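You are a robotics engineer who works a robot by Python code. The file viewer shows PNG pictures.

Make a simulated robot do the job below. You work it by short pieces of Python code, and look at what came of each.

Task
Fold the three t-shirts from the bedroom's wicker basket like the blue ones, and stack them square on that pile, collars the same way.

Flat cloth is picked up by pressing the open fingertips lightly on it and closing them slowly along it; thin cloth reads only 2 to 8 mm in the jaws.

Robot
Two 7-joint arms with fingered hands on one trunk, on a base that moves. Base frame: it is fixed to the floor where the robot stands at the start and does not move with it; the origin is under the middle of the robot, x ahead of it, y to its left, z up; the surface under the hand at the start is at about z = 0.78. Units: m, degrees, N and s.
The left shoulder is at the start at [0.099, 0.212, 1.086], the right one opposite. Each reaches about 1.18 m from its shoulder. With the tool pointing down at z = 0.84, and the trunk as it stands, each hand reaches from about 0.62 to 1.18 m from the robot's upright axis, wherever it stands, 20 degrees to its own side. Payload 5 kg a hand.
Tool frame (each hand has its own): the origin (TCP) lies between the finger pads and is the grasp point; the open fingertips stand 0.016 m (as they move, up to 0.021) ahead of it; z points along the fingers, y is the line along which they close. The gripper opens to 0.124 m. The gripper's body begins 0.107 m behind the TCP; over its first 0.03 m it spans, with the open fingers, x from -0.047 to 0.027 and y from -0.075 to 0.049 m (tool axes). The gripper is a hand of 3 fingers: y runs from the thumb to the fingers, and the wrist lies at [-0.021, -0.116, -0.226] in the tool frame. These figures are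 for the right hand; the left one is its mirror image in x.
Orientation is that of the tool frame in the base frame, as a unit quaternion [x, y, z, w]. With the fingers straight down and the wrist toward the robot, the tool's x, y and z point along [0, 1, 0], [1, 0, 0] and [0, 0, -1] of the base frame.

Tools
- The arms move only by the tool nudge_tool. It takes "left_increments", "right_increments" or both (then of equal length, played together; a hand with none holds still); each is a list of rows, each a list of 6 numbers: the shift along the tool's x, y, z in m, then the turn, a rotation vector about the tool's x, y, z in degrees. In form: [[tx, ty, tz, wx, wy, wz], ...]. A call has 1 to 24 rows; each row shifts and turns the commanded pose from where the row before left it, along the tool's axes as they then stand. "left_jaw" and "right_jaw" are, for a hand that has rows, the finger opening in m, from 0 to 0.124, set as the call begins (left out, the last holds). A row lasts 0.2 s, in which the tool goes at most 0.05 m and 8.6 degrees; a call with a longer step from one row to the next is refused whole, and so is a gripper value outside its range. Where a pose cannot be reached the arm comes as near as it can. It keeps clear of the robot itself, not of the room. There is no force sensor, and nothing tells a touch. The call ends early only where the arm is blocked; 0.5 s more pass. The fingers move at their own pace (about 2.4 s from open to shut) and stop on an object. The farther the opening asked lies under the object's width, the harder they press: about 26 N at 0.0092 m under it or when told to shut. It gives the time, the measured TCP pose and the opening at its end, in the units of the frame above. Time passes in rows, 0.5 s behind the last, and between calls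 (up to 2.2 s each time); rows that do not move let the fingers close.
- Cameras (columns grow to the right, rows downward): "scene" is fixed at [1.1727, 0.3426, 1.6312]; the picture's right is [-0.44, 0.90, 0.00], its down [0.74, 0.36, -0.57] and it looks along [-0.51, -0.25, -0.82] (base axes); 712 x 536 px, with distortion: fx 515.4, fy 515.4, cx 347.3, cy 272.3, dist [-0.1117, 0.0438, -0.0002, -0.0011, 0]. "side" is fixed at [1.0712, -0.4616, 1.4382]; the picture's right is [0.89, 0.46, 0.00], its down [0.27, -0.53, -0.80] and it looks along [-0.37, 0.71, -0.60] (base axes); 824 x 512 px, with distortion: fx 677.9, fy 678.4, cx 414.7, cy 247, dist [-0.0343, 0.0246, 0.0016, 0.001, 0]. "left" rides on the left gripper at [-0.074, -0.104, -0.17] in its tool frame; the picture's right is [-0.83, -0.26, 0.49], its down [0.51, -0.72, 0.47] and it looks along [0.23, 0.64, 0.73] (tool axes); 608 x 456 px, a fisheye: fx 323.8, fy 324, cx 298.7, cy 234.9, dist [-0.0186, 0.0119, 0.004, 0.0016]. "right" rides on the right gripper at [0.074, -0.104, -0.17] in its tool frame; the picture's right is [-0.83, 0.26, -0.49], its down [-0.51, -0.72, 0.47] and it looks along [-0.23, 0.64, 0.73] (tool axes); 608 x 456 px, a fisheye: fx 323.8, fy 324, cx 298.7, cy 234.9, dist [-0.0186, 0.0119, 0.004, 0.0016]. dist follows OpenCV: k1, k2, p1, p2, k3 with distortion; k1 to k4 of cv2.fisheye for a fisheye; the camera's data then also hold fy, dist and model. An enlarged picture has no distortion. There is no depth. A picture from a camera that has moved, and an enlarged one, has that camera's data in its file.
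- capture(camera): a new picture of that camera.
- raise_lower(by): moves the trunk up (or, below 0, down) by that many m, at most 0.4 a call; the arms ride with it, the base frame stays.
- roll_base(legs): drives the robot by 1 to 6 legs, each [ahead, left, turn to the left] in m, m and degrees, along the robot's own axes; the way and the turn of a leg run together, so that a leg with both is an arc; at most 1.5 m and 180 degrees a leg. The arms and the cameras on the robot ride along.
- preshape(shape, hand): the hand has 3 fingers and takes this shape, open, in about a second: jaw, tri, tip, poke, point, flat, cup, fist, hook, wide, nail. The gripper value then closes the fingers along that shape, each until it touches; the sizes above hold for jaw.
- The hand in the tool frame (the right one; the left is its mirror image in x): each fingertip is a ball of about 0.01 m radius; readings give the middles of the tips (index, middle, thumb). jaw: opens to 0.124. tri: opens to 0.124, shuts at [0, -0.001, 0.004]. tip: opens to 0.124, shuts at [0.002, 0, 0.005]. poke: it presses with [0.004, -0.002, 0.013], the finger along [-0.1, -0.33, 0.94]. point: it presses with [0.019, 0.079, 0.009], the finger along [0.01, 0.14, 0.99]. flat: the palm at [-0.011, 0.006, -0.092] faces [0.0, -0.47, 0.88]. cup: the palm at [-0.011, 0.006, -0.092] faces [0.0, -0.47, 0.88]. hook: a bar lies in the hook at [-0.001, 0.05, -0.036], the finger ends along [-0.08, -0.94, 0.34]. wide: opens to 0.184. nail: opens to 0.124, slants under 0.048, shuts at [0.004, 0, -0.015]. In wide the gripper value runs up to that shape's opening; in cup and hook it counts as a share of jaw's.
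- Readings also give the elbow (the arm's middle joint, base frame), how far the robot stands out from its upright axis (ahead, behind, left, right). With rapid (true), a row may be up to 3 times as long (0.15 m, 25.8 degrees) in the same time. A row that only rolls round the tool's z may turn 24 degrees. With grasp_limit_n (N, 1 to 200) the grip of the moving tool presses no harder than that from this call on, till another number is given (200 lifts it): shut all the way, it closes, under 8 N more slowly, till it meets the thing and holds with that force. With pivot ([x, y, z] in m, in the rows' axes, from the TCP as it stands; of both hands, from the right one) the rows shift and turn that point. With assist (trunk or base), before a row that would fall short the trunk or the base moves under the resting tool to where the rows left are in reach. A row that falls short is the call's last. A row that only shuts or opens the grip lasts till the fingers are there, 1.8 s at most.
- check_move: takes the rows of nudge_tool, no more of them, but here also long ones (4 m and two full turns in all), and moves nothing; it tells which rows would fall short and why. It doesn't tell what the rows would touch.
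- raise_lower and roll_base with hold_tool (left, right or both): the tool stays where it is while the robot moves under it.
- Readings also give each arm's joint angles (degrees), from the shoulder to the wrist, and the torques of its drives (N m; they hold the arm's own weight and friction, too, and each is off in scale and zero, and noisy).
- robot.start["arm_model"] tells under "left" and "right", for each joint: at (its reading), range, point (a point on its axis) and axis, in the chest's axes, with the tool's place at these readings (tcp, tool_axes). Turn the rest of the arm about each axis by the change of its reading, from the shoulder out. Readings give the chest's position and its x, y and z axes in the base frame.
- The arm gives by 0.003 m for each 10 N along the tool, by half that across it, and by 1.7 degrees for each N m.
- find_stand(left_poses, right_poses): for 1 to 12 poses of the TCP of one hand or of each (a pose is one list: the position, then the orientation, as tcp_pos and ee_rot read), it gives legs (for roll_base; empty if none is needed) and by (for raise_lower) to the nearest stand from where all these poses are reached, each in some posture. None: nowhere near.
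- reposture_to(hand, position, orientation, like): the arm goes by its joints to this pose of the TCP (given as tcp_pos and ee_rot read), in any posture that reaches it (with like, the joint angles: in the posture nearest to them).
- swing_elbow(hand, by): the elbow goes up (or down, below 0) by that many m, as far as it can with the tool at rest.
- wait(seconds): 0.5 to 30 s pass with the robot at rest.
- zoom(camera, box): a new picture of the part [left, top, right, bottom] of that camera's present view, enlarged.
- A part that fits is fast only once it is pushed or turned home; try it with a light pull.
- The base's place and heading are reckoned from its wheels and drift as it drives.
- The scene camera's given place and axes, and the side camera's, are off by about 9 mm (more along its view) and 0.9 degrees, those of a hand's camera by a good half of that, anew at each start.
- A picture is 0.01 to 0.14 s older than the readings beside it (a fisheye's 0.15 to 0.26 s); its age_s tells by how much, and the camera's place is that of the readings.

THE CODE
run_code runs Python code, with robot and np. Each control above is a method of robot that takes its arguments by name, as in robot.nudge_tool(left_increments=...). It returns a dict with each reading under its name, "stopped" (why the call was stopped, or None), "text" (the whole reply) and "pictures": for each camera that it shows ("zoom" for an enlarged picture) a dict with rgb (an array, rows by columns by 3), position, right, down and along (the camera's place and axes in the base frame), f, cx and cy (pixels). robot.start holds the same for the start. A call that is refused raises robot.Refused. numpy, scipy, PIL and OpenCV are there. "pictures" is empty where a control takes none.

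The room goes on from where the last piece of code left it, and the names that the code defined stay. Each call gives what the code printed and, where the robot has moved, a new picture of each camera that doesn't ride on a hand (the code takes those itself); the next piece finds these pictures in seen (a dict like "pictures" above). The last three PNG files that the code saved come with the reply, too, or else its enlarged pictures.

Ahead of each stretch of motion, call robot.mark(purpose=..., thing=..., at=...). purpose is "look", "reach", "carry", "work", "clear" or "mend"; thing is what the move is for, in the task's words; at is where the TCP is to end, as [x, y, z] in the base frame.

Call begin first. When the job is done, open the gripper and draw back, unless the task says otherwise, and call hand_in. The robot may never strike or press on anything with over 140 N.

Request:
begin()

```text
The code runs in /workdir/runs/start0.
t: 0.0
left_tcp_pos: [0.7288, 0.3702, 1.0315]
left_ee_rot: [0.707, 0.707, -0.002, 0.0]
left_opening: 0.1239
left_shape: jaw
left_fingertips: [[-0.0091, 0.0711, 0.0048], [0.016, 0.0714, 0.0052], [0.0001, -0.072, 0.0021]]
left_joint angles: [87.9, 41.9, -8.1, 112.5, 48.3, -115.1, 23.0]
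left_joint torques: [35.62, 10.58, 9.04, 3.59, 0.15, 1.75, -0.12]
left_elbow: [0.4012, 0.5282, 0.8886]
right_tcp_pos: [0.7045, -0.16, 1.0384]
right_ee_rot: [0.707, 0.707, 0.0, 0.0]
right_opening: 0.1236
right_shape: jaw
right_fingertips: [[0.0087, 0.0711, 0.0035], [-0.0162, 0.072, 0.0049], [-0.0001, -0.0714, 0.0022]]
right_joint angles: [104.1, 37.8, -36.9, 120.3, 53.7, -115.2, 52.6]
right_joint torques: [41.68, 4.38, 10.49, -1.53, -0.72, 0.93, -0.01]
right_elbow: [0.4734, -0.489, 0.9688]
trunk travel left (down, up): [-0.275, 0.288]
robot x, y, heading: [-0.0013, -0.0003, 0.4]
stands out: [0.825, 0.297, 0.621, 0.581]
chest position: [0.0829, -0.0008, 1.0979]
chest axes: [[0.8074, 0.0, -0.59], [0.0, 1.0, 0.0], [0.59, 0.0, 0.8074]]
at 0 s; pictures: scene, side
```

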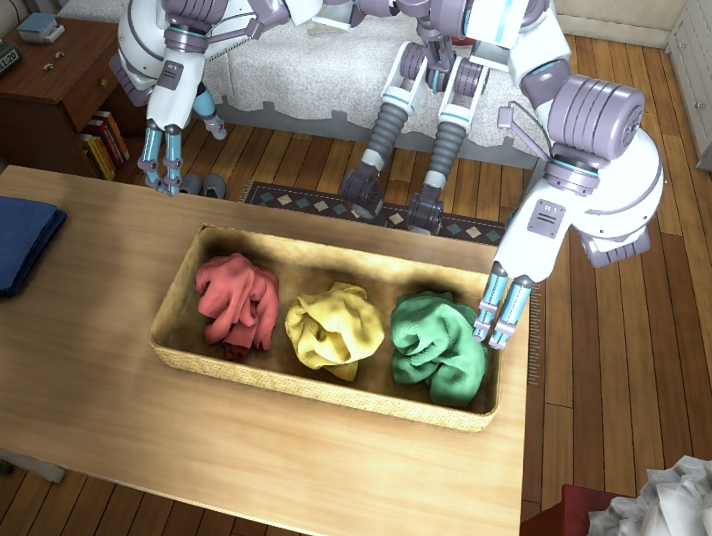

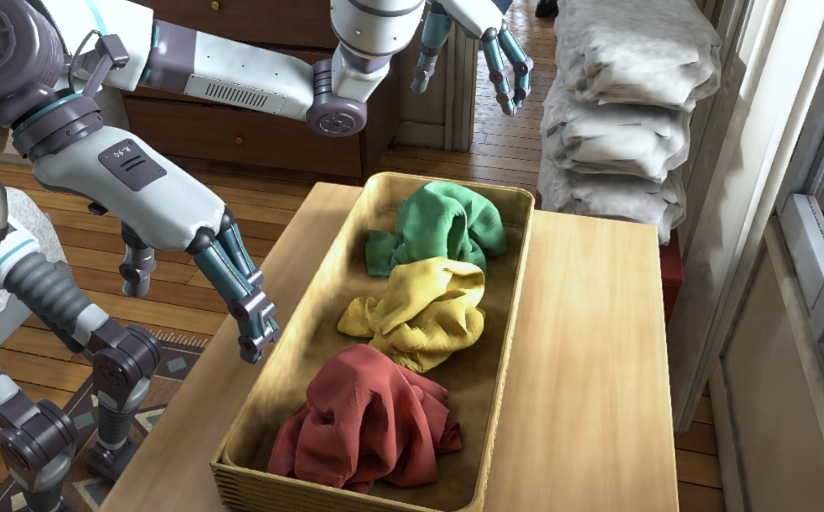

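```python
import numpy as np, cv2, json
from PIL import Image
print(robot.start.keys())
for k,v in robot.start.items():
    if k not in('pictures','text'): print(k, v)
for c,p in robot.start['pictures'].items():
    print(c,{k:v for k,v in p.items() if k!='rgb'})
L=robot.capture(camera='left'); R=robot.capture(camera='right')
print(L['text'])
for n,r in (('left',L),('right',R)):
    p=r['pictures'][n]; print({k:v for k,v in p.items() if k!='rgb'})
    Image.fromarray(p['rgb']).resize((1216,912),Image.LANCZOS).save(f'{n}0.png')
```

```text
dict_keys(['stopped', 'text', 't', 'left_tcp_pos', 'left_ee_rot', 'left_opening', 'left_shape', 'left_fingertips', 'left_joint angles', 'left_joint torques', 'left_elbow', 'right_tcp_pos', 'right_ee_rot', 'right_opening', 'right_shape', 'right_fingertips', 'right_joint angles', 'right_joint torques', 'right_elbow', 'trunk travel left (down, up)', 'robot x, y, heading', 'stands out', 'chest position', 'chest axes', 'pictures', 'arm_model'])
stopped None
t 0.0
left_tcp_pos [0.7288, 0.3702, 1.0315]
left_ee_rot [0.707, 0.707, -0.002, 0.0]
left_opening 0.1239
left_shape jaw
left_fingertips [[-0.0091, 0.0711, 0.0048], [0.016, 0.0714, 0.0052], [0.0001, -0.072, 0.0021]]
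left_joint angles [87.9, 41.9, -8.1, 112.5, 48.3, -115.1, 23.0]
left_joint torques [35.62, 10.58, 9.04, 3.59, 0.15, 1.75, -0.12]
left_elbow [0.4012, 0.5282, 0.8886]
right_tcp_pos [0.7045, -0.16, 1.0384]
right_ee_rot [0.707, 0.707, 0.0, 0.0]
right_opening 0.1236
right_shape jaw
right_fingertips [[0.0087, 0.0711, 0.0035], [-0.0162, 0.072, 0.0049], [-0.0001, -0.0714, 0.0022]]
right_joint angles [104.1, 37.8, -36.9, 120.3, 53.7, -115.2, 52.6]
right_joint torques [41.68, 4.38, 10.49, -1.53, -0.72, 0.93, -0.01]
right_elbow [0.4734, -0.489, 0.9688]
trunk travel left (down, up) [-0.275, 0.288]
robot x, y, heading [-0.0013, -0.0003, 0.4]
stands out [0.825, 0.297, 0.621, 0.581]
chest position [0.0829, -0.0008, 1.0979]
chest axes [[0.8074, 0.0, -0.59], [0.0, 1.0, 0.0], [0.59, 0.0, 0.8074]]
arm_model {'left': {'at': [87.86, 41.93, -8.15, 112.51, 48.26, -115.06, 22.97], 'range': [[-66.0, 170.0], [-23.0, 147.0], [-147.0, 147.0], [2.0, 144.0], [-164.0, 164.0], [-115.0, 115.0], [-172.0, 172.0]], 'point': [[0.02, 0.1279, 0.0], [0.02, 0.2117, 0.0], [0.1267, 0.3076, -0.004], [0.3804, 0.5276, 0.0221], [0.3838, 0.4984, 0.1649], [0.3349, 0.3924, 0.4415], [0.3875, 0.3924, 0.4255]], 'axis': [[0.0, -1.0, 0.0], [0.0374, 0.0, 0.9993], [-0.7434, -0.6683, 0.0278], [0.6558, -0.7364, -0.1664], [0.1629, 0.3533, -0.9212], [-0.1135, -0.9208, -0.3732], [-0.9569, 0.0001, 0.2906]], 'slides': [False, False, False, False, False, False, False], 'tcp': [0.5613, 0.371, 0.3276], 'tool_axes': [[0.0, 1.0, -0.0004], [0.8079, 0.0002, 0.5893], [0.5893, -0.0003, -0.8079]]}, 'right': {'at': [104.14, 37.78, -36.9, 120.28, 53.66, -115.17, 52.58], 'range': [[-66.0, 170.0], [-23.0, 147.0], [-147.0, 147.0], [2.0, 144.0], [-164.0, 164.0], [-115.0, 115.0], [-172.0, 172.0]], 'point': [[0.02, -0.128, 0.0], [0.02, -0.2117, 0.0],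 [0.13, -0.2997, 0.0277], [0.3925, -0.4878, 0.1234], [0.3842, -0.3966, 0.2369], [0.3101, -0.1808, 0.4321], [0.3627, -0.1808, 0.4161]], 'axis': [[0.0, -1.0, 0.0], [0.2443, 0.0, -0.9697], [0.7664, -0.6126, 0.1931], [-0.6217, -0.6321, 0.4626], [-0.247, 0.7187, 0.65], [0.2303, -0.608, 0.7598], [0.957, -0.0003, -0.2902]], 'slides': [False, False, False, False, False, False, False], 'tcp': [0.5365, -0.1595, 0.3182], 'tool_axes': [[0.0004, 1.0, 0.0004], [0.8077, -0.0005, 0.5896], [0.5896, 0.0001, -0.8077]]}}
scene {'position': array([1.1727, 0.3426, 1.6312]), 'right': array([-0.4378,  0.8991,  0.    ]), 'down': array([ 0.7388,  0.3598, -0.5698]), 'along': array([-0.5123, -0.2495, -0.8218]), 'f': 515.4, 'cx': 347.3, 'cy': 272.3, 'fy': 515.4, 'dist': array([-0.1117,  0.0438, -0.0002, -0.0011,  0.    ]), 'model': 'radial', 'age_s': 0.044}
right {'position': array([ 0.6013, -0.0861,  1.2084]), 'right': array([ 0.2626, -0.8296,  0.4927]), 'down': array([-0.7218, -0.5078, -0.4702]), 'along': array([ 0.6403, -0.2322, -0.7322]), 'f': 323.8, 'cx': 298.7, 'cy': 234.9, 'fy': 324.0, 'dist': array([-0.0186,  0.0119,  0.004 ,  0.0016]), 'model': 'fisheye', 'age_s': 0.25}
left {'position': array([0.6264, 0.2967, 1.2006]), 'right': array([-0.2612, -0.8304, -0.4922]), 'down': array([-0.7213,  0.5067, -0.4722]), 'along': array([ 0.6414,  0.2317, -0.7313]), 'f': 323.8, 'cx': 298.7, 'cy': 234.9, 'fy': 324.0, 'dist': array([-0.0186,  0.0119,  0.004 ,  0.0016]), 'model': 'fisheye', 'age_s': 0.188}
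side {'position': array([ 1.0712, -0.4616,  1.4382]), 'right': array([0.8884, 0.4591, 0.    ]), 'down': array([ 0.2748, -0.5318, -0.801 ]), 'along': array([-0.3677,  0.7116, -0.5986]), 'f': 677.9, 'cx': 414.7, 'cy': 247.0, 'fy': 678.4, 'dist': array([-0.0343,  0.0246,  0.0016,  0.001 ,  0.    ]), 'model': 'radial', 'age_s': 0.03}
taken
{'position': array([0.6264, 0.2967, 1.2006]), 'right': array([-0.2612, -0.8304, -0.4922]), 'down': array([-0.7213,  0.5067, -0.4722]), 'along': array([ 0.6414,  0.2317, -0.7313]), 'f': 323.8, 'cx': 298.7, 'cy': 234.9, 'fy': 324.0, 'dist': array([-0.0186,  0.0119,  0.004 ,  0.0016]), 'model': 'fisheye', 'age_s': 0.188}
{'position': array([ 0.6013, -0.0861,  1.2084]), 'right': array([ 0.2626, -0.8296,  0.4927]), 'down': array([-0.7218, -0.5078, -0.4702]), 'along': array([ 0.6403, -0.2322, -0.7322]), 'f': 323.8, 'cx': 298.7, 'cy': 234.9, 'fy': 324.0, 'dist': array([-0.0186,  0.0119,  0.004 ,  0.0016]), 'model': 'fisheye', 'age_s': 0.25}
at 0 s; pictures: left0.png, right0.png
```

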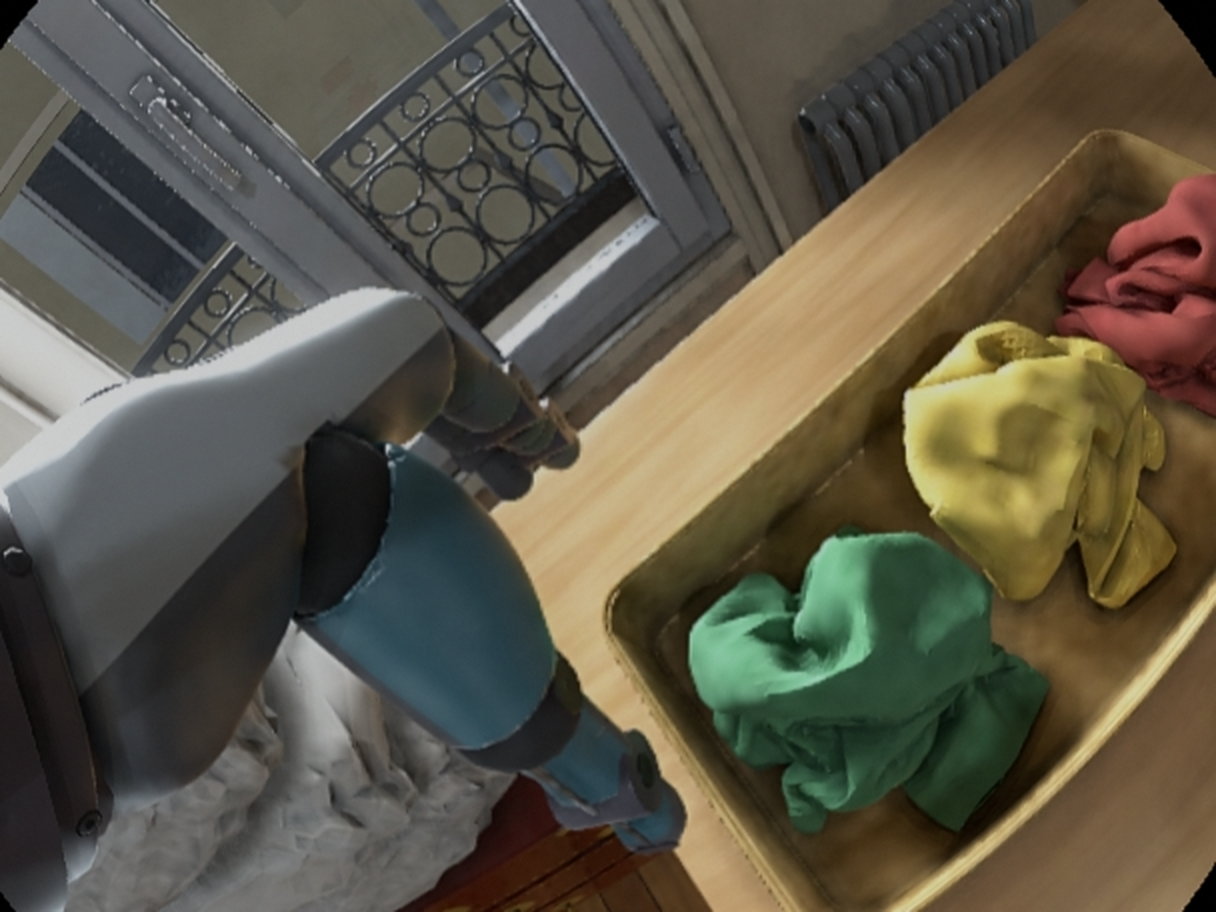

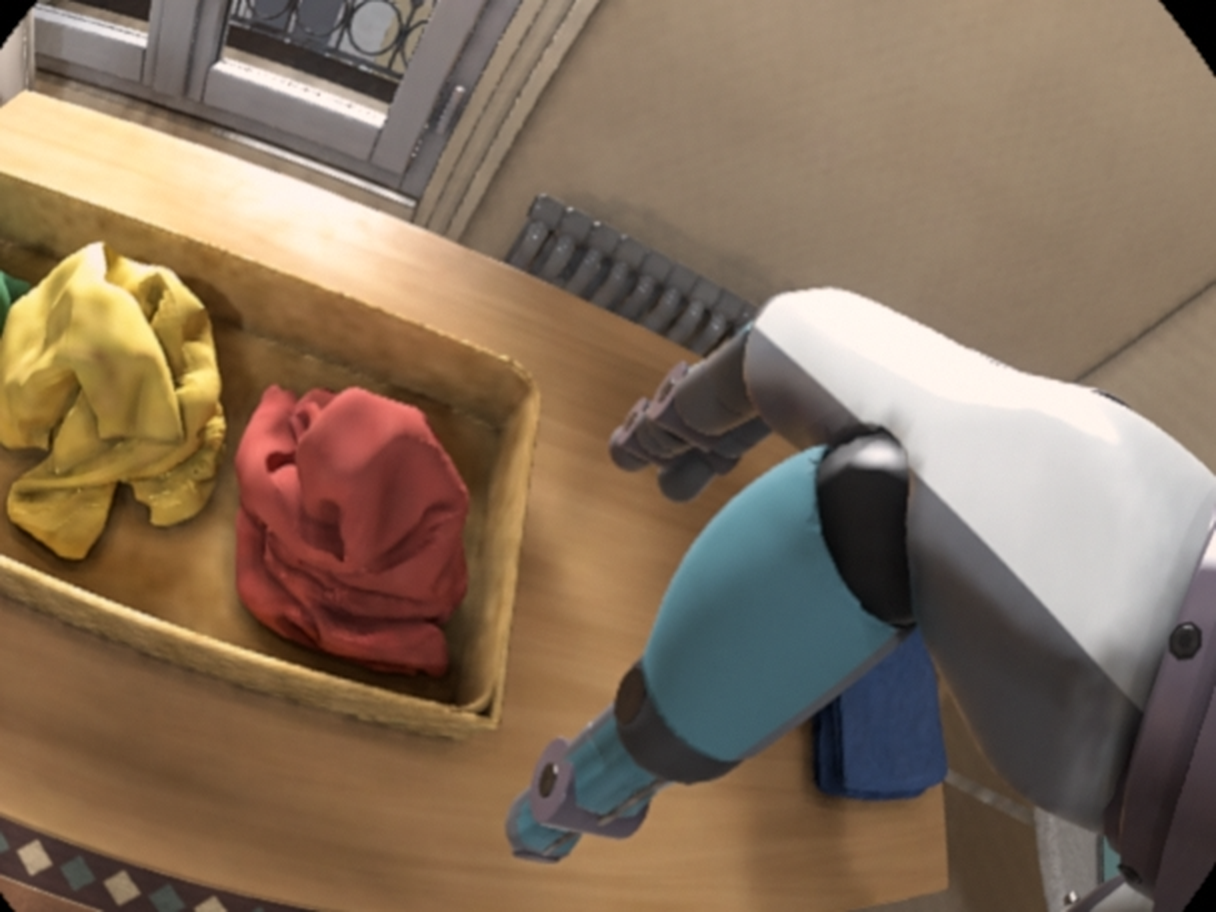

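```python
from scipy.spatial.transform import Rotation as Rot
from PIL import ImageDraw
def proj(p,P):
    P=np.atleast_2d(np.asarray(P,float)); d=P-p['position']
    X=d@p['right'];Y=d@p['down'];Z=d@p['along']
    fy=p.get('fy',p['f']); m=p.get('model')
    if m=='fisheye':
        r=np.hypot(X,Y); th=np.arctan2(r,Z); k=p['dist']
        td=th*(1+k[0]*th**2+k[1]*th**4+k[2]*th**6+k[3]*th**8)
        s=td/np.maximum(r,1e-9); u=X*s;v=Y*s
        bad=th>1.35
    else:
        x=X/Z;y=Y/Z; bad=Z<=0.01
        if m=='radial':
            k1,k2,p1,p2,k3=p['dist']; r2=x*x+y*y; f=1+k1*r2+k2*r2*r2+k3*r2**3
            u=x*f+2*p1*x*y+p2*(r2+2*x*x); v=y*f+p1*(r2+2*y*y)+2*p2*x*y; bad|=r2>1.5
        else: u,v=x,y
    o=np.stack([p['f']*u+p['cx'],fy*v+p['cy']],1); o[bad]=-9999
    return o
def ray(p,uv):
    uv=np.atleast_2d(np.asarray(uv,float)); K=np.array([[p['f'],0,p['cx']],[0,p.get('fy',p['f']),p['cy']],[0,0,1]])
    m=p.get('model')
    if m=='fisheye': n=cv2.fisheye.undistortPoints(uv[:,None,:],K,np.array(p['dist'],float))[:,0]
    elif m=='radial': n=cv2.undistortPointsIter(uv[:,None,:],K,np.array(p['dist'],float),None,None,(3,50,1e-9))[:,0]
    else: n=(uv-[p['cx'],p['cy']])/[p['f'],p.get('fy',p['f'])]
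    d=n[:,:1]*p['right']+n[:,1:]*p['down']+p['along']
    return d/np.linalg.norm(d,axis=1,keepdims=True)
def onz(p,uv,z):
    d=ray(p,uv); t=(z-p['position'][2])/d[:,2]
    return p['position']+d*t[:,None]
def tri(obs):
    A=np.zeros((3,3));b=np.zeros(3);L=[]
    for p,uv in obs:
        d=ray(p,uv)[0]; M=np.eye(3)-np.outer(d,d); A+=M; b+=M@p['position']; L.append((M,p['position']))
    X=np.linalg.solve(A,b)
    return X,[round(float(np.linalg.norm(M@(X-o))),4) for M,o in L]
def ortho(p,z,xr,yr,res=0.001,grid=0.1,name=None):
    # top-down: up = +x, right = -y
    xs=np.arange(xr[1],xr[0],-res); ys=np.arange(yr[1],yr[0],-res)
    Xg,Yg=np.meshgrid(xs,ys,indexing='ij')
    uv=proj(p,np.stack([Xg.ravel(),Yg.ravel(),np.full(Xg.size,z)],1)).reshape(*Xg.shape,2).astype(np.float32)
    im=cv2.remap(p['rgb'],uv[...,0],uv[...,1],cv2.INTER_CUBIC)
    if grid:
        ov=im.copy()
        for x in np.arange(np.ceil(xr[0]/grid)*grid,xr[1],grid):
            r=int(round((xr[1]-x)/res)); cv2.line(ov,(0,r),(im.shape[1],r),(255,255,255),1)
        for y in np.arange(np.ceil(yr[0]/grid)*grid,yr[1],grid):
            c=int(round((yr[1]-y)/res)); cv2.line(ov,(c,0),(c,im.shape[0]),(255,255,255),1)
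        im=cv2.addWeighted(ov,0.3,im,0.7,0)
        for x in np.arange(np.ceil(xr[0]/grid)*grid,xr[1],grid):
            r=int(round((xr[1]-x)/res)); cv2.putText(im,f'{x:.2f}',(2,r-2),0,0.4,(0,255,255),1)
        for y in np.arange(np.ceil(yr[0]/grid)*grid,yr[1],grid):
            c=int(round((yr[1]-y)/res)); cv2.putText(im,f'{y:.2f}',(c+2,12),0,0.4,(0,255,255),1)
    if name: Image.fromarray(im).save(name)
    return im
P0=robot.start['pictures']
# table corners & basket rim corners
print('table near-left',tri([(P0['scene'],(530,262)),(P0['side'],(316,182))]))
print('basket nr',tri([(P0['scene'],(203,225)),(P0['side'],(211,463)),(P0['right'],(250,360))]))
ortho(P0['scene'],0.78,(0.3,1.3),(-1.0,0.7),0.0015,name='o1.png')
ortho(P0['right'],0.78,(0.3,1.3),(-1.2,0.5),0.0015,name='o2.png')
z=robot.zoom(camera='scene',box=[0,170,140,310]); Image.fromarray(z['pictures']['zoom']['rgb']).save('z1.png'); print({k:v for k,v in z['pictures']['zoom'].items() if k!='rgb'}, z['pictures']['zoom']['rgb'].shape)
```

```text
table near-left (array([0.42674291, 0.41255391, 0.77354338]), [0.0162, 0.0162])
basket nr (array([ 0.7079149 , -0.19329732,  0.86239919]), [0.0072, 0.0054, 0.0028])
{'position': array([1.1727, 0.3426, 1.6312]), 'right': array([-0.4378,  0.8991,  0.    ]), 'down': array([ 0.7388,  0.3598, -0.5698]), 'along': array([-0.5123, -0.2495, -0.8218]), 'f': 1893.8, 'cx': 1411.4, 'cy': 393.7, 'age_s': 0.044} (539, 712, 3)
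at 0 s; pictures: o1.png, o2.png, z1.png
```

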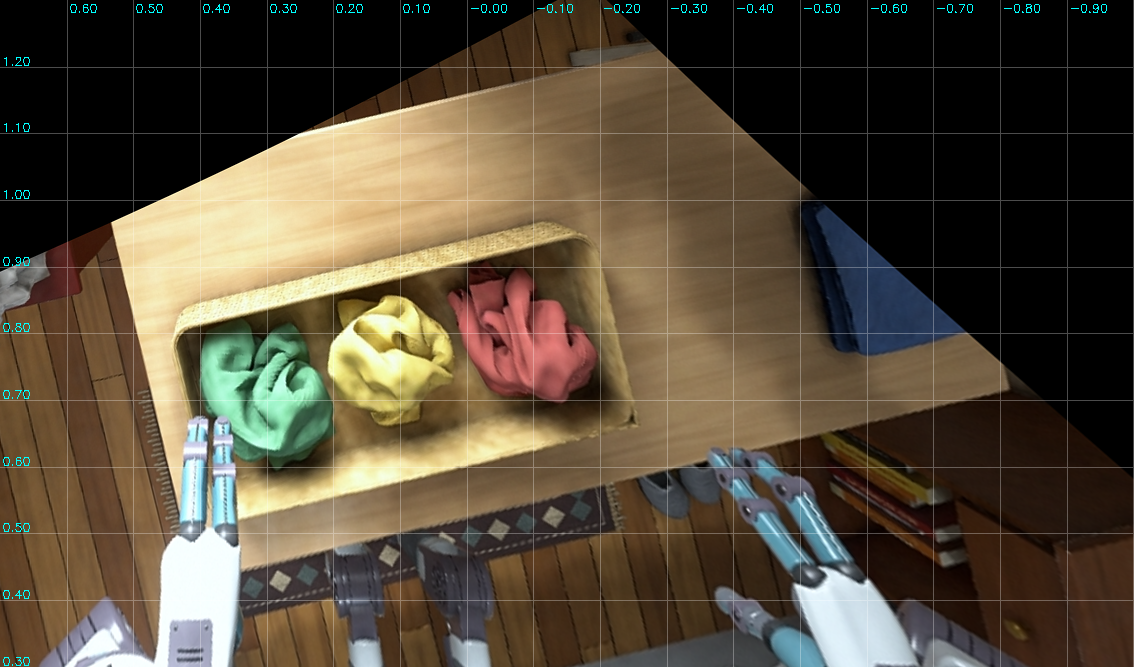

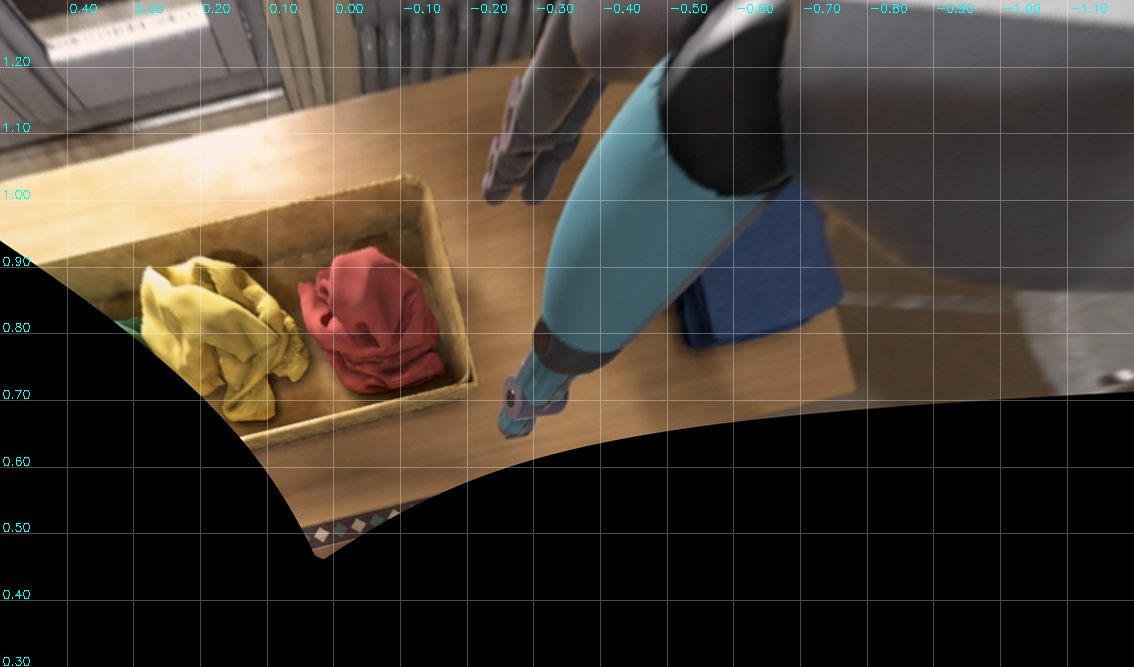

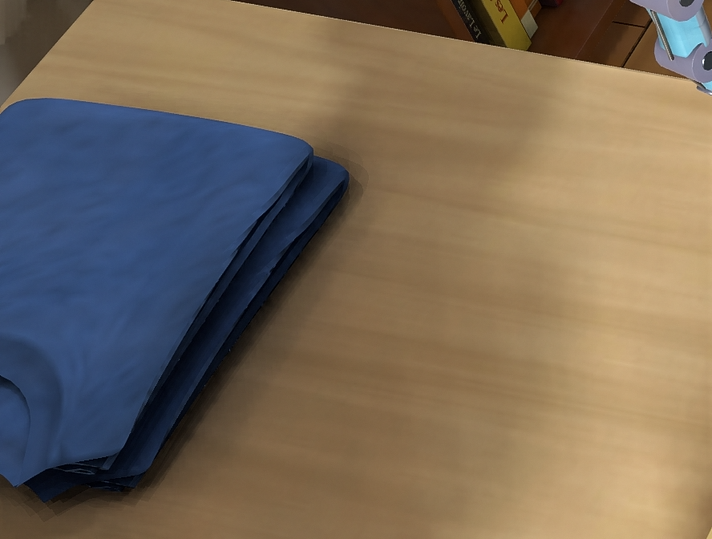

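```python
import time
def zoom(cam,box,name=None):
    p=robot.zoom(camera=cam,box=[int(b) for b in box])['pictures']['zoom']
    if name: Image.fromarray(p['rgb']).save(name)
    return p
zb=zoom('scene',[0,180,80,310],'z1.png')
zr=zoom('right',[380,280,500,420],'z2.png')
zz=zoom('scene',[170,220,340,380],'z3.png')
```

```text
at 0 s; pictures: z1.png, z2.png, z3.png
```

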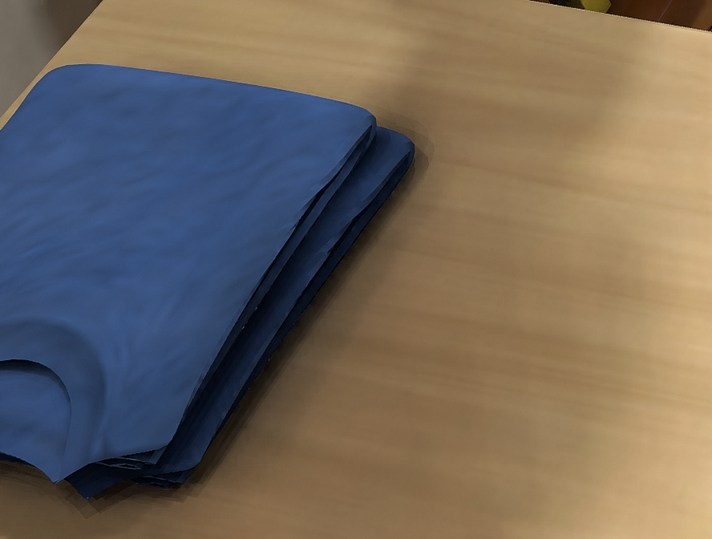

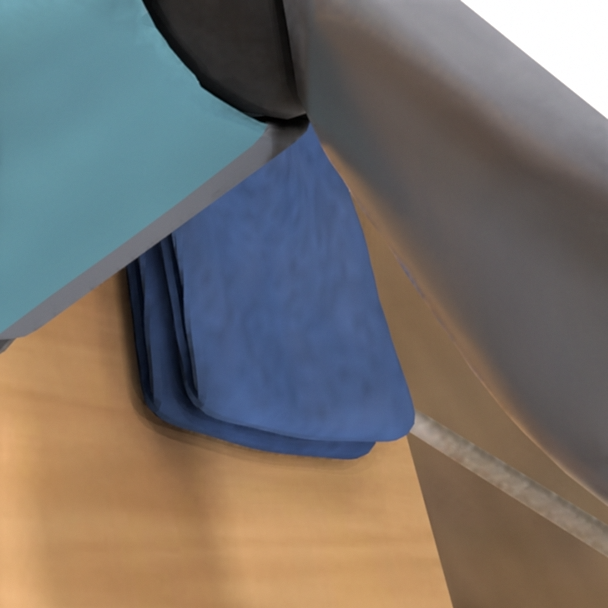

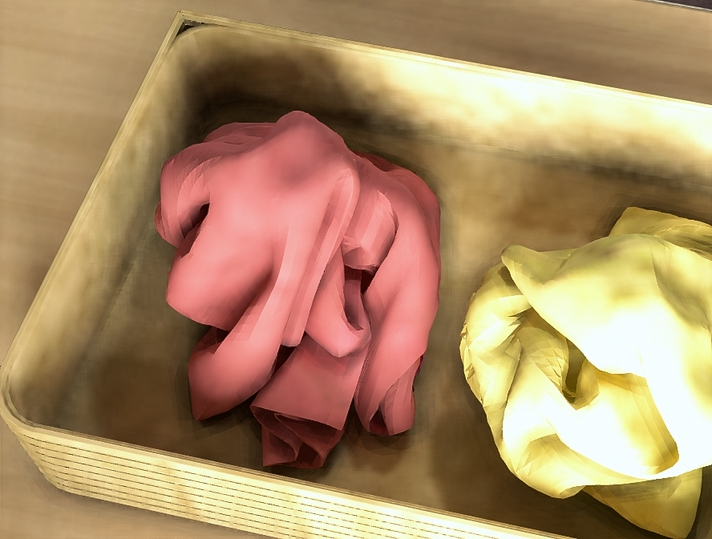

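```python
zc=zoom('scene',[0,140,60,200],'z1.png')
zs=zoom('side',[280,150,400,230],'z2.png')
zt=zoom('side',[600,190,720,270],'z3.png')
```

```text
at 0 s; pictures: z1.png, z2.png, z3.png
```

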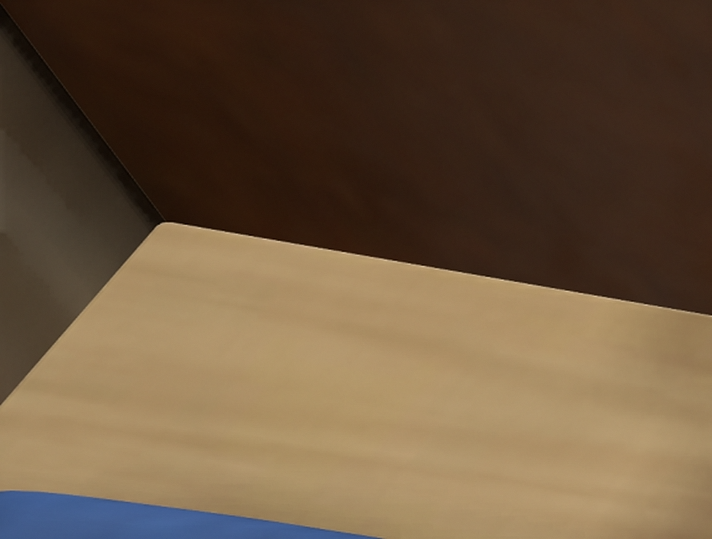

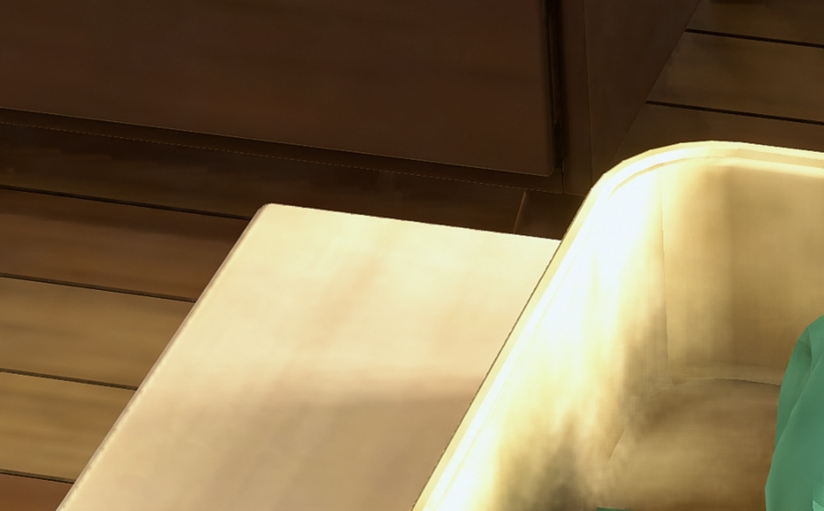

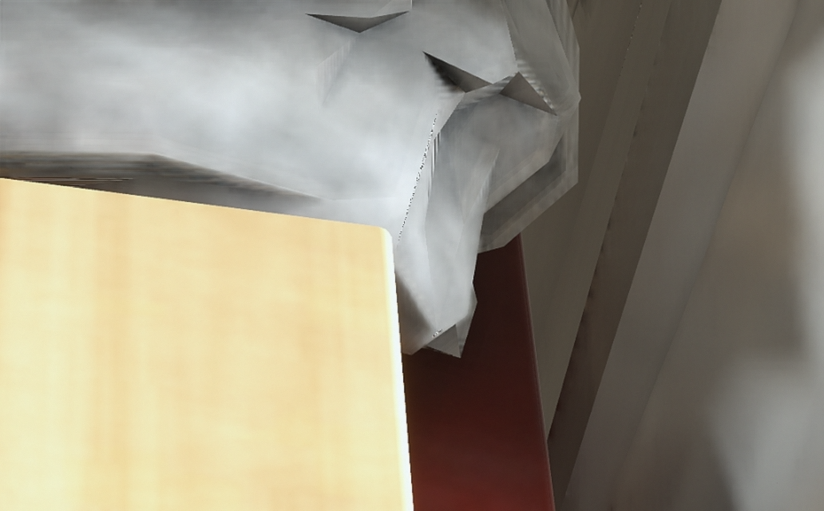

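```python
print('NR',tri([(zc,(162,222)),(P0['right'],(947/2,889/2))]))
print('FL',tri([(zt,(390,228)),(P0['right'],(27/2,90/2))]))
for z in (0.77,0.78):
    print(z,'NR',onz(zc,(162,222),z),onz(P0['right'],(947/2,889/2),z),'NL',onz(zs,(266,203),z),'FL',onz(zt,(390,228),z),onz(P0['right'],(27/2,90/2),z))
def tips(st,h):
    R=Rot.from_quat(st[h+'_ee_rot']); return R.apply(np.array(st[h+'_fingertips']))+np.array(st[h+'_tcp_pos'])
S=robot.start
ims=[]
for cam,h,box in (('scene','right',[120,100,240,200]),('scene','left',[440,270,560,370]),('side','right',[110,240,310,380]),('side','left',[390,20,550,130])):
    p=zoom(cam,box); im=p['rgb'].copy()
    T=tips(S,h)
    for t,uv in zip(T,proj(p,T)):
        r=0.01*p['f']/((t-p['position'])@p['along'])
        cv2.circle(im,(int(uv[0]),int(uv[1])),int(r),(255,0,0),1)
        print(cam,h,uv.round(1),round(r,1))
    ims.append(im)
    globals()['cal_'+cam+'_'+h]=p
Image.fromarray(np.hstack(ims[:2])).save('c1.png'); Image.fromarray(np.hstack(ims[2:])).save('c2.png')
```

```text
NR (array([ 0.71576063, -0.81467421,  0.76864928]), [0.0069, 0.0069])
FL (array([1.00554833, 0.54041659, 0.79154711]), [0.003, 0.003])
0.77 NR [[ 0.71215189 -0.82430852  0.77      ]] [[ 0.71519763 -0.79945548  0.77      ]] NL [[0.40170752 0.43113439 0.77      ]] FL [[1.00320395 0.57949533 0.77      ]] [[1.02380174 0.56718801 0.77      ]]
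0.78 NR [[ 0.71749964 -0.81075872  0.78      ]] [[ 0.7125996  -0.78318369  0.78      ]] NL [[0.41172687 0.4177741  0.78      ]] FL [[1.00422156 0.56391474 0.78      ]] [[1.01416439 0.55228637 0.78      ]]
scene right [359.  486.7] 32.4
scene right [293.1 466.2] 32.1
scene right [593.6 197.8] 29.7
scene left [251.7 312.8] 39.7
scene left [347.9 353.6] 40.1
scene left [442.5 -90.5] 36.1
side right [641.5 356.9] 43.1
side right [578.2 432.1] 44.4
side right [158.3 190.8] 39.9
side left [614.  439.7] 33.5
side left [644.  408.9] 32.8
side left [200.  327.8] 31.5
at 0 s; pictures: c1.png, c2.png
```

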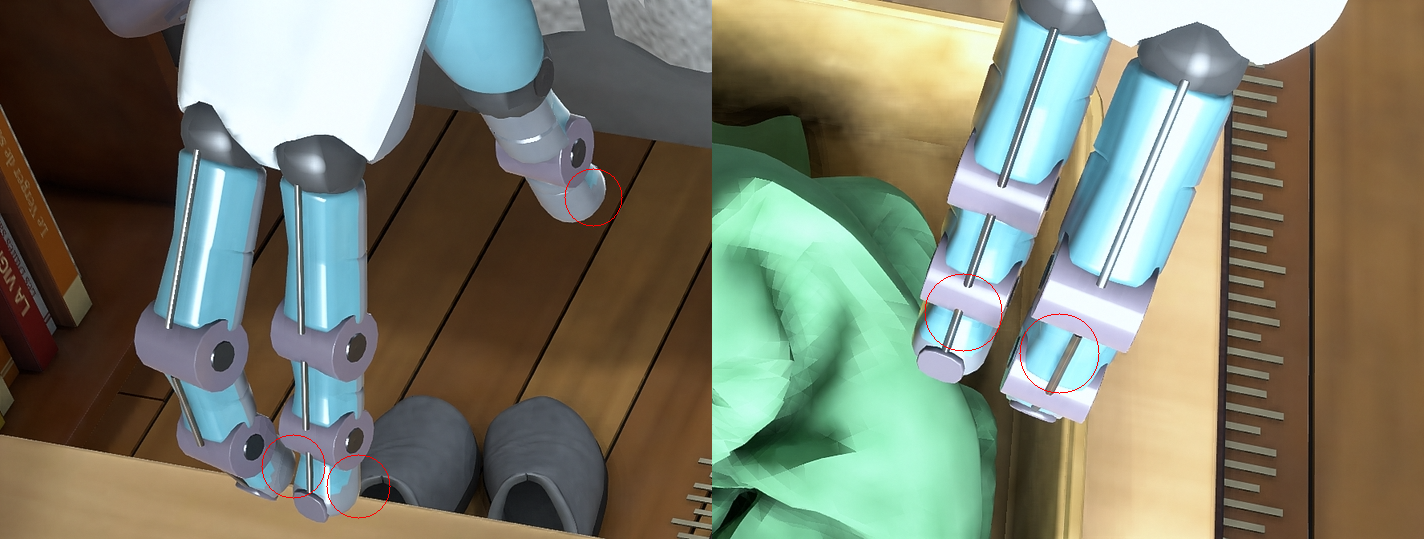

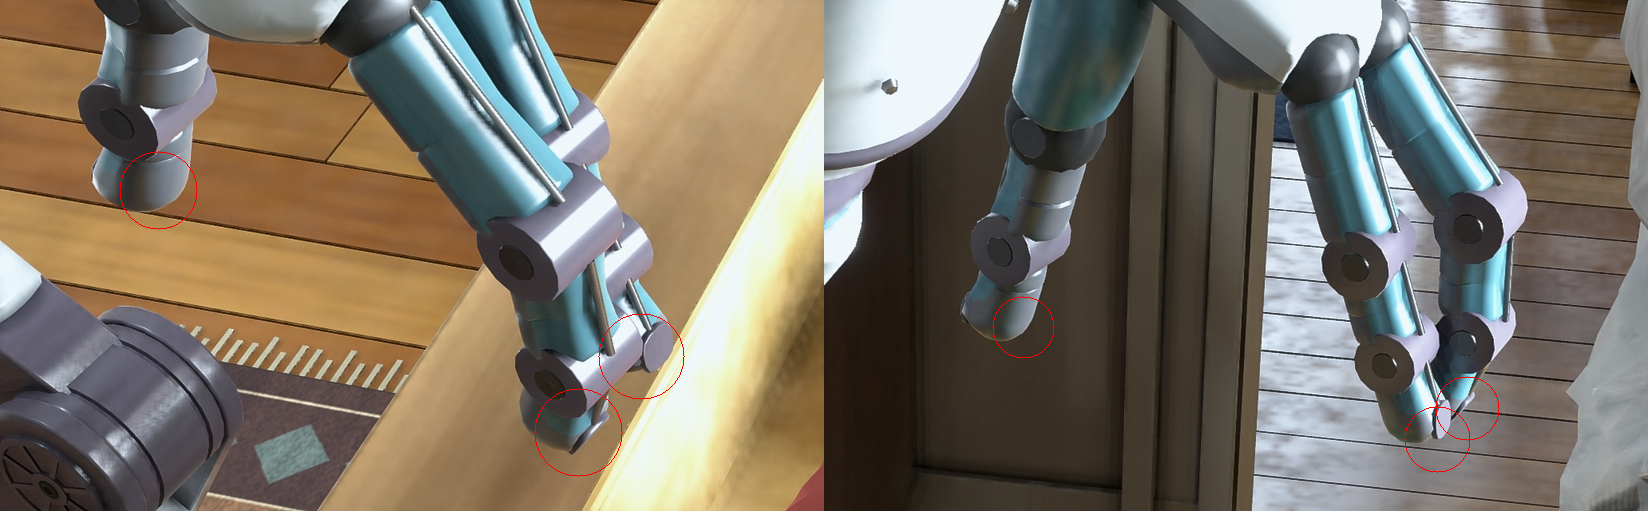

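```python
from scipy.optimize import least_squares
from scipy.ndimage import map_coordinates, gaussian_filter
def corr(p,c):
    # c: 3 shift, 3 rotvec, both in camera axes
    q=dict(p); M=np.stack([p['right'],p['down'],p['along']],1)
    U,_,Vt=np.linalg.svd(M); M=U@Vt
    q['position']=p['position']+M@c[:3]; M2=M@Rot.from_rotvec(c[3:]).as_matrix()
    q['right'],q['down'],q['along']=M2[:,0],M2[:,1],M2[:,2]; return q
def edgepts(p,A,B,n=25,w=8):
    # subpixel edge points near the image segment A-B
    g=gaussian_filter(p['rgb'].astype(float),(0.8,0.8,0)); A=np.array(A,float);B=np.array(B,float)
    t=(B-A)/np.linalg.norm(B-A); nn=np.array([-t[1],t[0]]); out=[]
    for s in np.linspace(0,1,n):
        o=np.arange(-w,w,0.1); pts=A+s*(B-A)+o[:,None]*nn
        v=np.stack([map_coordinates(g[...,k],[pts[:,1],pts[:,0]],order=3,mode='nearest') for k in range(3)],1).sum(1)
        d=np.abs(np.gradient(v)); out.append(pts[d.argmax()])
    return np.array(out)
sc,sd,rc,lc=P0['scene'],P0['side'],P0['right'],P0['left']
E=[('scene',sc,'near',edgepts(sc,(20,166),(135,185),8,5)),('scene',sc,'near',edgepts(sc,(190,194),(490,245),12,5)),
   ('scene',sc,'left',edgepts(sc,(529,330),(520,525),10,5)),('scene',sc,'far',edgepts(sc,(70,468),(280,532),10,6)),
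   ('scene',zc,'right',edgepts(zc,(150,236),(10,395),6,6)),('scene',zc,'near',edgepts(zc,(180,224),(700,314),6,6)),
   ('side',sd,'near',edgepts(sd,(312,190),(275,247),5,4)),('side',sd,'near',edgepts(sd,(205,350),(105,503),8,5)),
   ('side',sd,'far',edgepts(sd,(658,240),(678,500),10,5)),('side',zs,'left',edgepts(zs,(280,205),(550,238),6,5)),('side',zt,'left',edgepts(zt,(10,180),(370,225),6,5)),
   ('right',rc,'far',edgepts(rc,(30,50),(200,110),10,6)),('right',rc,'far',edgepts(rc,(260,134),(340,172),6,6)),('right',rc,'right',edgepts(rc,(472,400),(473,440),4,4)),
   ('left',lc,'far',edgepts(lc,(300,208),(520,18),12,8))]
for nm in ('scene','side','right','left'):
    im=P0[nm]['rgb'].copy()
    for c,p,e,pts in E:
        if p is P0[nm]:
            for q in pts: cv2.circle(im,(int(round(q[0])),int(round(q[1]))),2,(255,0,0),-1)
    globals()['dbg_'+nm]=im
TP=[('scene',cal_scene_right,tips(S,'right'),[(329,488),(263,467),(571,193)]),('scene',cal_scene_left,tips(S,'left')[:2],[(238,338),(336,378)]),
    ('side',cal_side_right,tips(S,'right')[1:],[(562,411),(139,174)]),('side',cal_side_left,tips(S,'left')[[0,2]],[(584,411),(177,309)])]
names=['scene','side','right','left']
def res(x):
    C={n:x[6*i:6*i+6] for i,n in enumerate(names)}; x0,y0,th,D,Ln,z=x[24:30]
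    ea=np.array([np.cos(th),np.sin(th),0]); eb=np.array([np.sin(th),-np.cos(th),0]); O=np.array([x0,y0,z]); r=[]
    for c,p,e,pts in E:
        Pw=onz(corr(p,C[c]),pts,z)-O; a=Pw@ea;b=Pw@eb
        r+=list({'near':a,'far':a-D,'left':b,'right':b-Ln}[e]/0.003)
    for c,p,T,uv in TP:
        q=corr(p,C[c]); d=ray(q,uv); v=T-q['position']; r+=list(np.cross(d,v).ravel()/0.0012)
    for n in names:
        s=1 if n in('scene','side') else 0.55
        r+=list(C[n][:3]/(s*np.array([.004,.004,.008])))+list(C[n][3:]/(s*np.radians(0.55)))
    r.append((z-0.78)/0.005)
    return np.array(r)
x=np.r_[np.zeros(24),0.41,0.42,0.24,0.61,1.27,0.78]
f=least_squares(res,x,loss='soft_l1',x_scale=0.01); x=f.x
CAL={n:x[6*i:6*i+6] for i,n in enumerate(names)}
for n in names: print(n,(CAL[n][:3]*1000).round(1),np.degrees(CAL[n][3:]).round(2))
print(x[24:].round(4),np.degrees(x[26]),np.abs(f.fun).max(),np.sqrt(np.mean(f.fun**2)))
TB=x[24:].copy()
Image.fromarray(np.vstack([np.hstack([dbg_scene[:512],dbg_side]),np.hstack([dbg_right,dbg_left,np.zeros((456,320,3),np.uint8)])])).save('c1.png')
ortho(corr(sc,CAL['scene']),0.0,(-1.0,1.0),(-1.8,1.2),0.003,grid=0.2,name='o1.png')
zoom('scene',[0,0,260,200],'z1.png');
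```

```text
scene [ 3.5 -8.5 11. ] [-0.38  0.14 -0.19]
side [ 5.1 -0.3 -7.4] [-0.47  0.12  0.24]
right [ 0.5 -0.6 -1.1] [ 0.15  0.17 -0.09]
left [0.3 0.4 0.3] [-0.1   0.07 -0.02]
[0.4247 0.4075 0.2374 0.6106 1.2341 0.7796] 13.60385806969715 5.169513718844776 0.5529281397773785
at 0 s; pictures: c1.png, o1.png, z1.png
```

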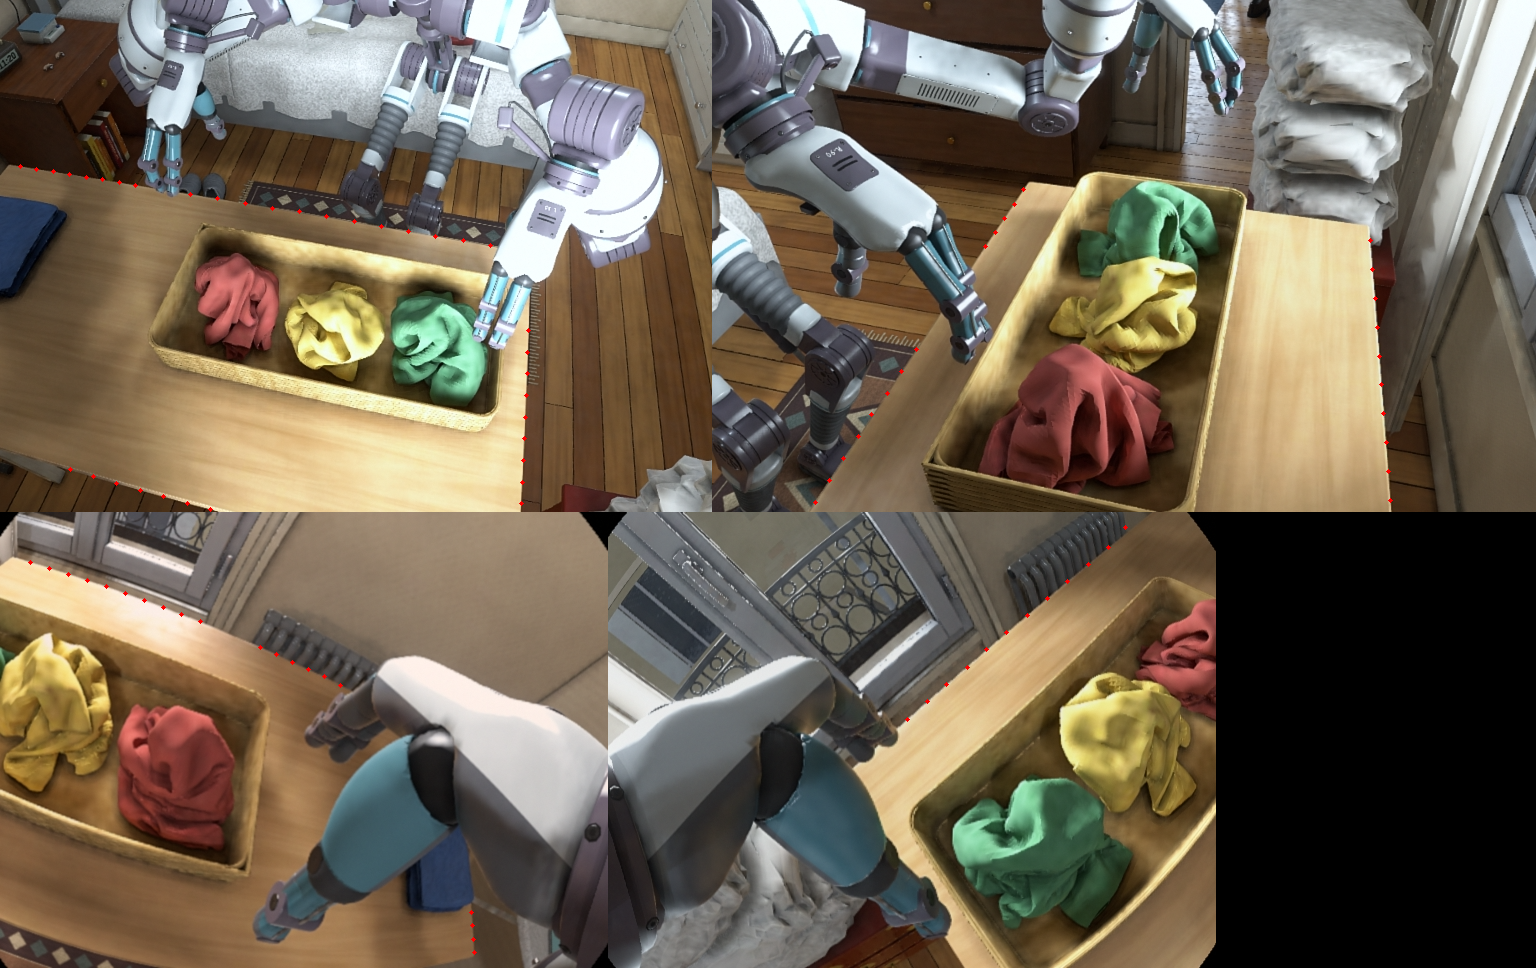

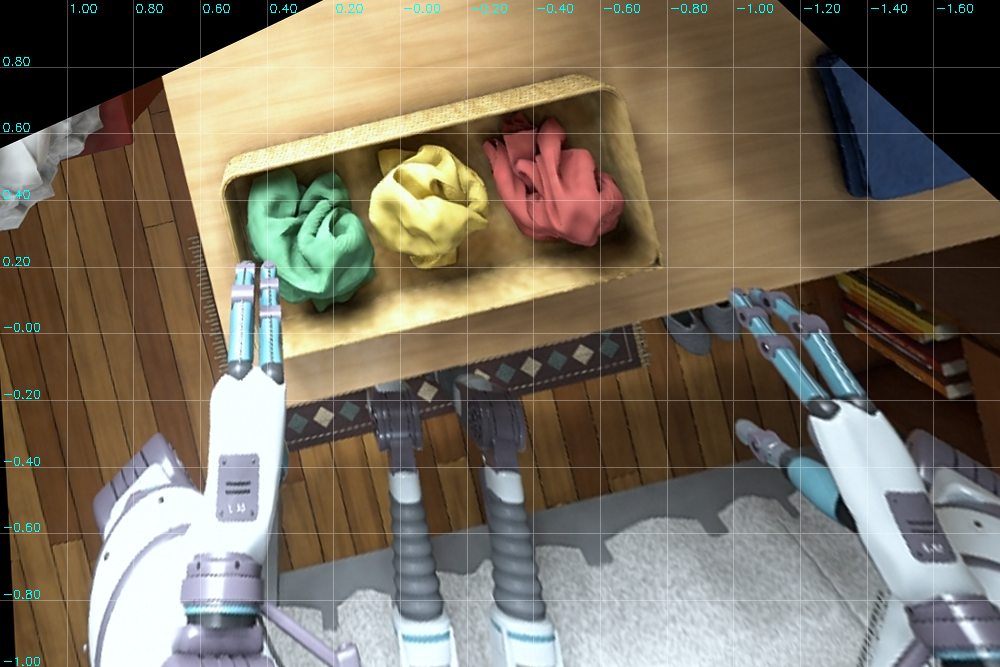

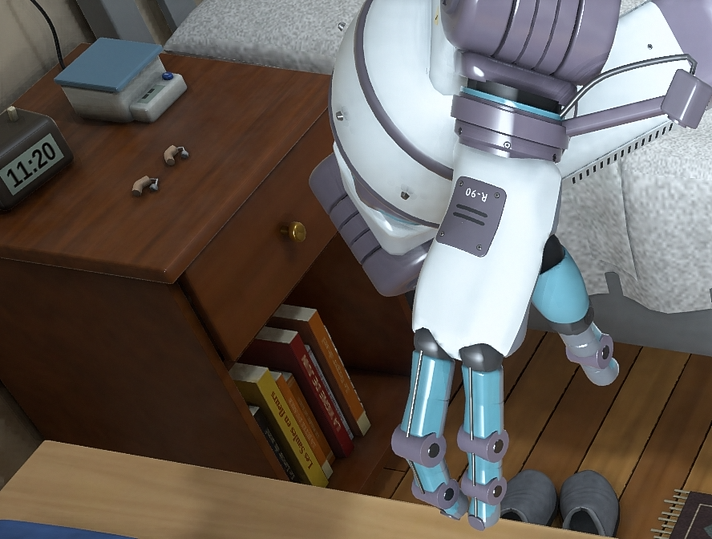

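```python
TH=TB[2]; O=np.array([TB[0],TB[1],0.]); RT=Rot.from_euler('z',TH); ZT=0.78
def T2B(P): return RT.apply(np.asarray(P,float))+O
def B2T(P): return RT.inv().apply(np.asarray(P,float)-O)
def camT(p,name):
    q=corr(p,CAL[name]); q['position']=B2T(q['position'])
    for k in('right','down','along'): q[k]=RT.inv().apply(q[k])
    return q
def cap(cam,name=None,scale=1):
    p=camT(robot.capture(camera=cam)['pictures'][cam],cam)
    if name:
        im=Image.fromarray(p['rgb']); im.resize((int(im.width*scale),int(im.height*scale)),Image.LANCZOS).save(name)
    return p
def zm(cam,box,name=None): return camT(zoom(cam,box,name),cam)
a=ortho(camT(sc,'scene'),0.78,(-0.1,0.7),(-1.3,0.1),0.001,name='o1.png')
b=ortho(camT(zb,'scene'),0.815,(0.0,0.5),(-1.3,-0.8),0.0007,grid=0.05)
c=ortho(camT(zr,'right'),0.815,(0.0,0.5),(-1.3,-0.8),0.0007,grid=0.05)
Image.fromarray(np.hstack([b,c])).save('o2.png')
zbT,zrT=camT(zb,'scene'),camT(zr,'right')
print('top near-left',tri([(zbT,(374,116)),(zrT,(198,408))]))
print('top near-right',tri([(zbT,(52,68)),(zrT,(412,432))]))
print('low near-left',tri([(zbT,(413,143)),(zrT,(155,412))]))
print('basket nr',tri([(camT(sc,'scene'),(203,225)),(camT(sd,'side'),(211,463)),(camT(rc,'right'),(249,362))]))
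print('robot',B2T([0,0,0]), 'scene cam',camT(sc,'scene')['position'],'side',camT(sd,'side')['position'])
```

```text
top near-left (array([ 0.1242082 , -1.00327693,  0.81255582]), [0.0007, 0.0007])
top near-right (array([ 0.13013199, -1.19162143,  0.81095019]), [0.001, 0.001])
low near-left (array([ 0.12245589, -0.99235095,  0.79245619]), [0.0001, 0.0001])
basket nr (array([ 0.13234158, -0.64995944,  0.8549239 ]), [0.002, 0.0011, 0.0023])
robot [-0.5086378  -0.29620465  0.        ] scene cam [ 0.69802768 -0.23848567  1.62704211] side [ 0.4302999  -1.00120279  1.44288772]
at 0 s; pictures: o1.png, o2.png
```

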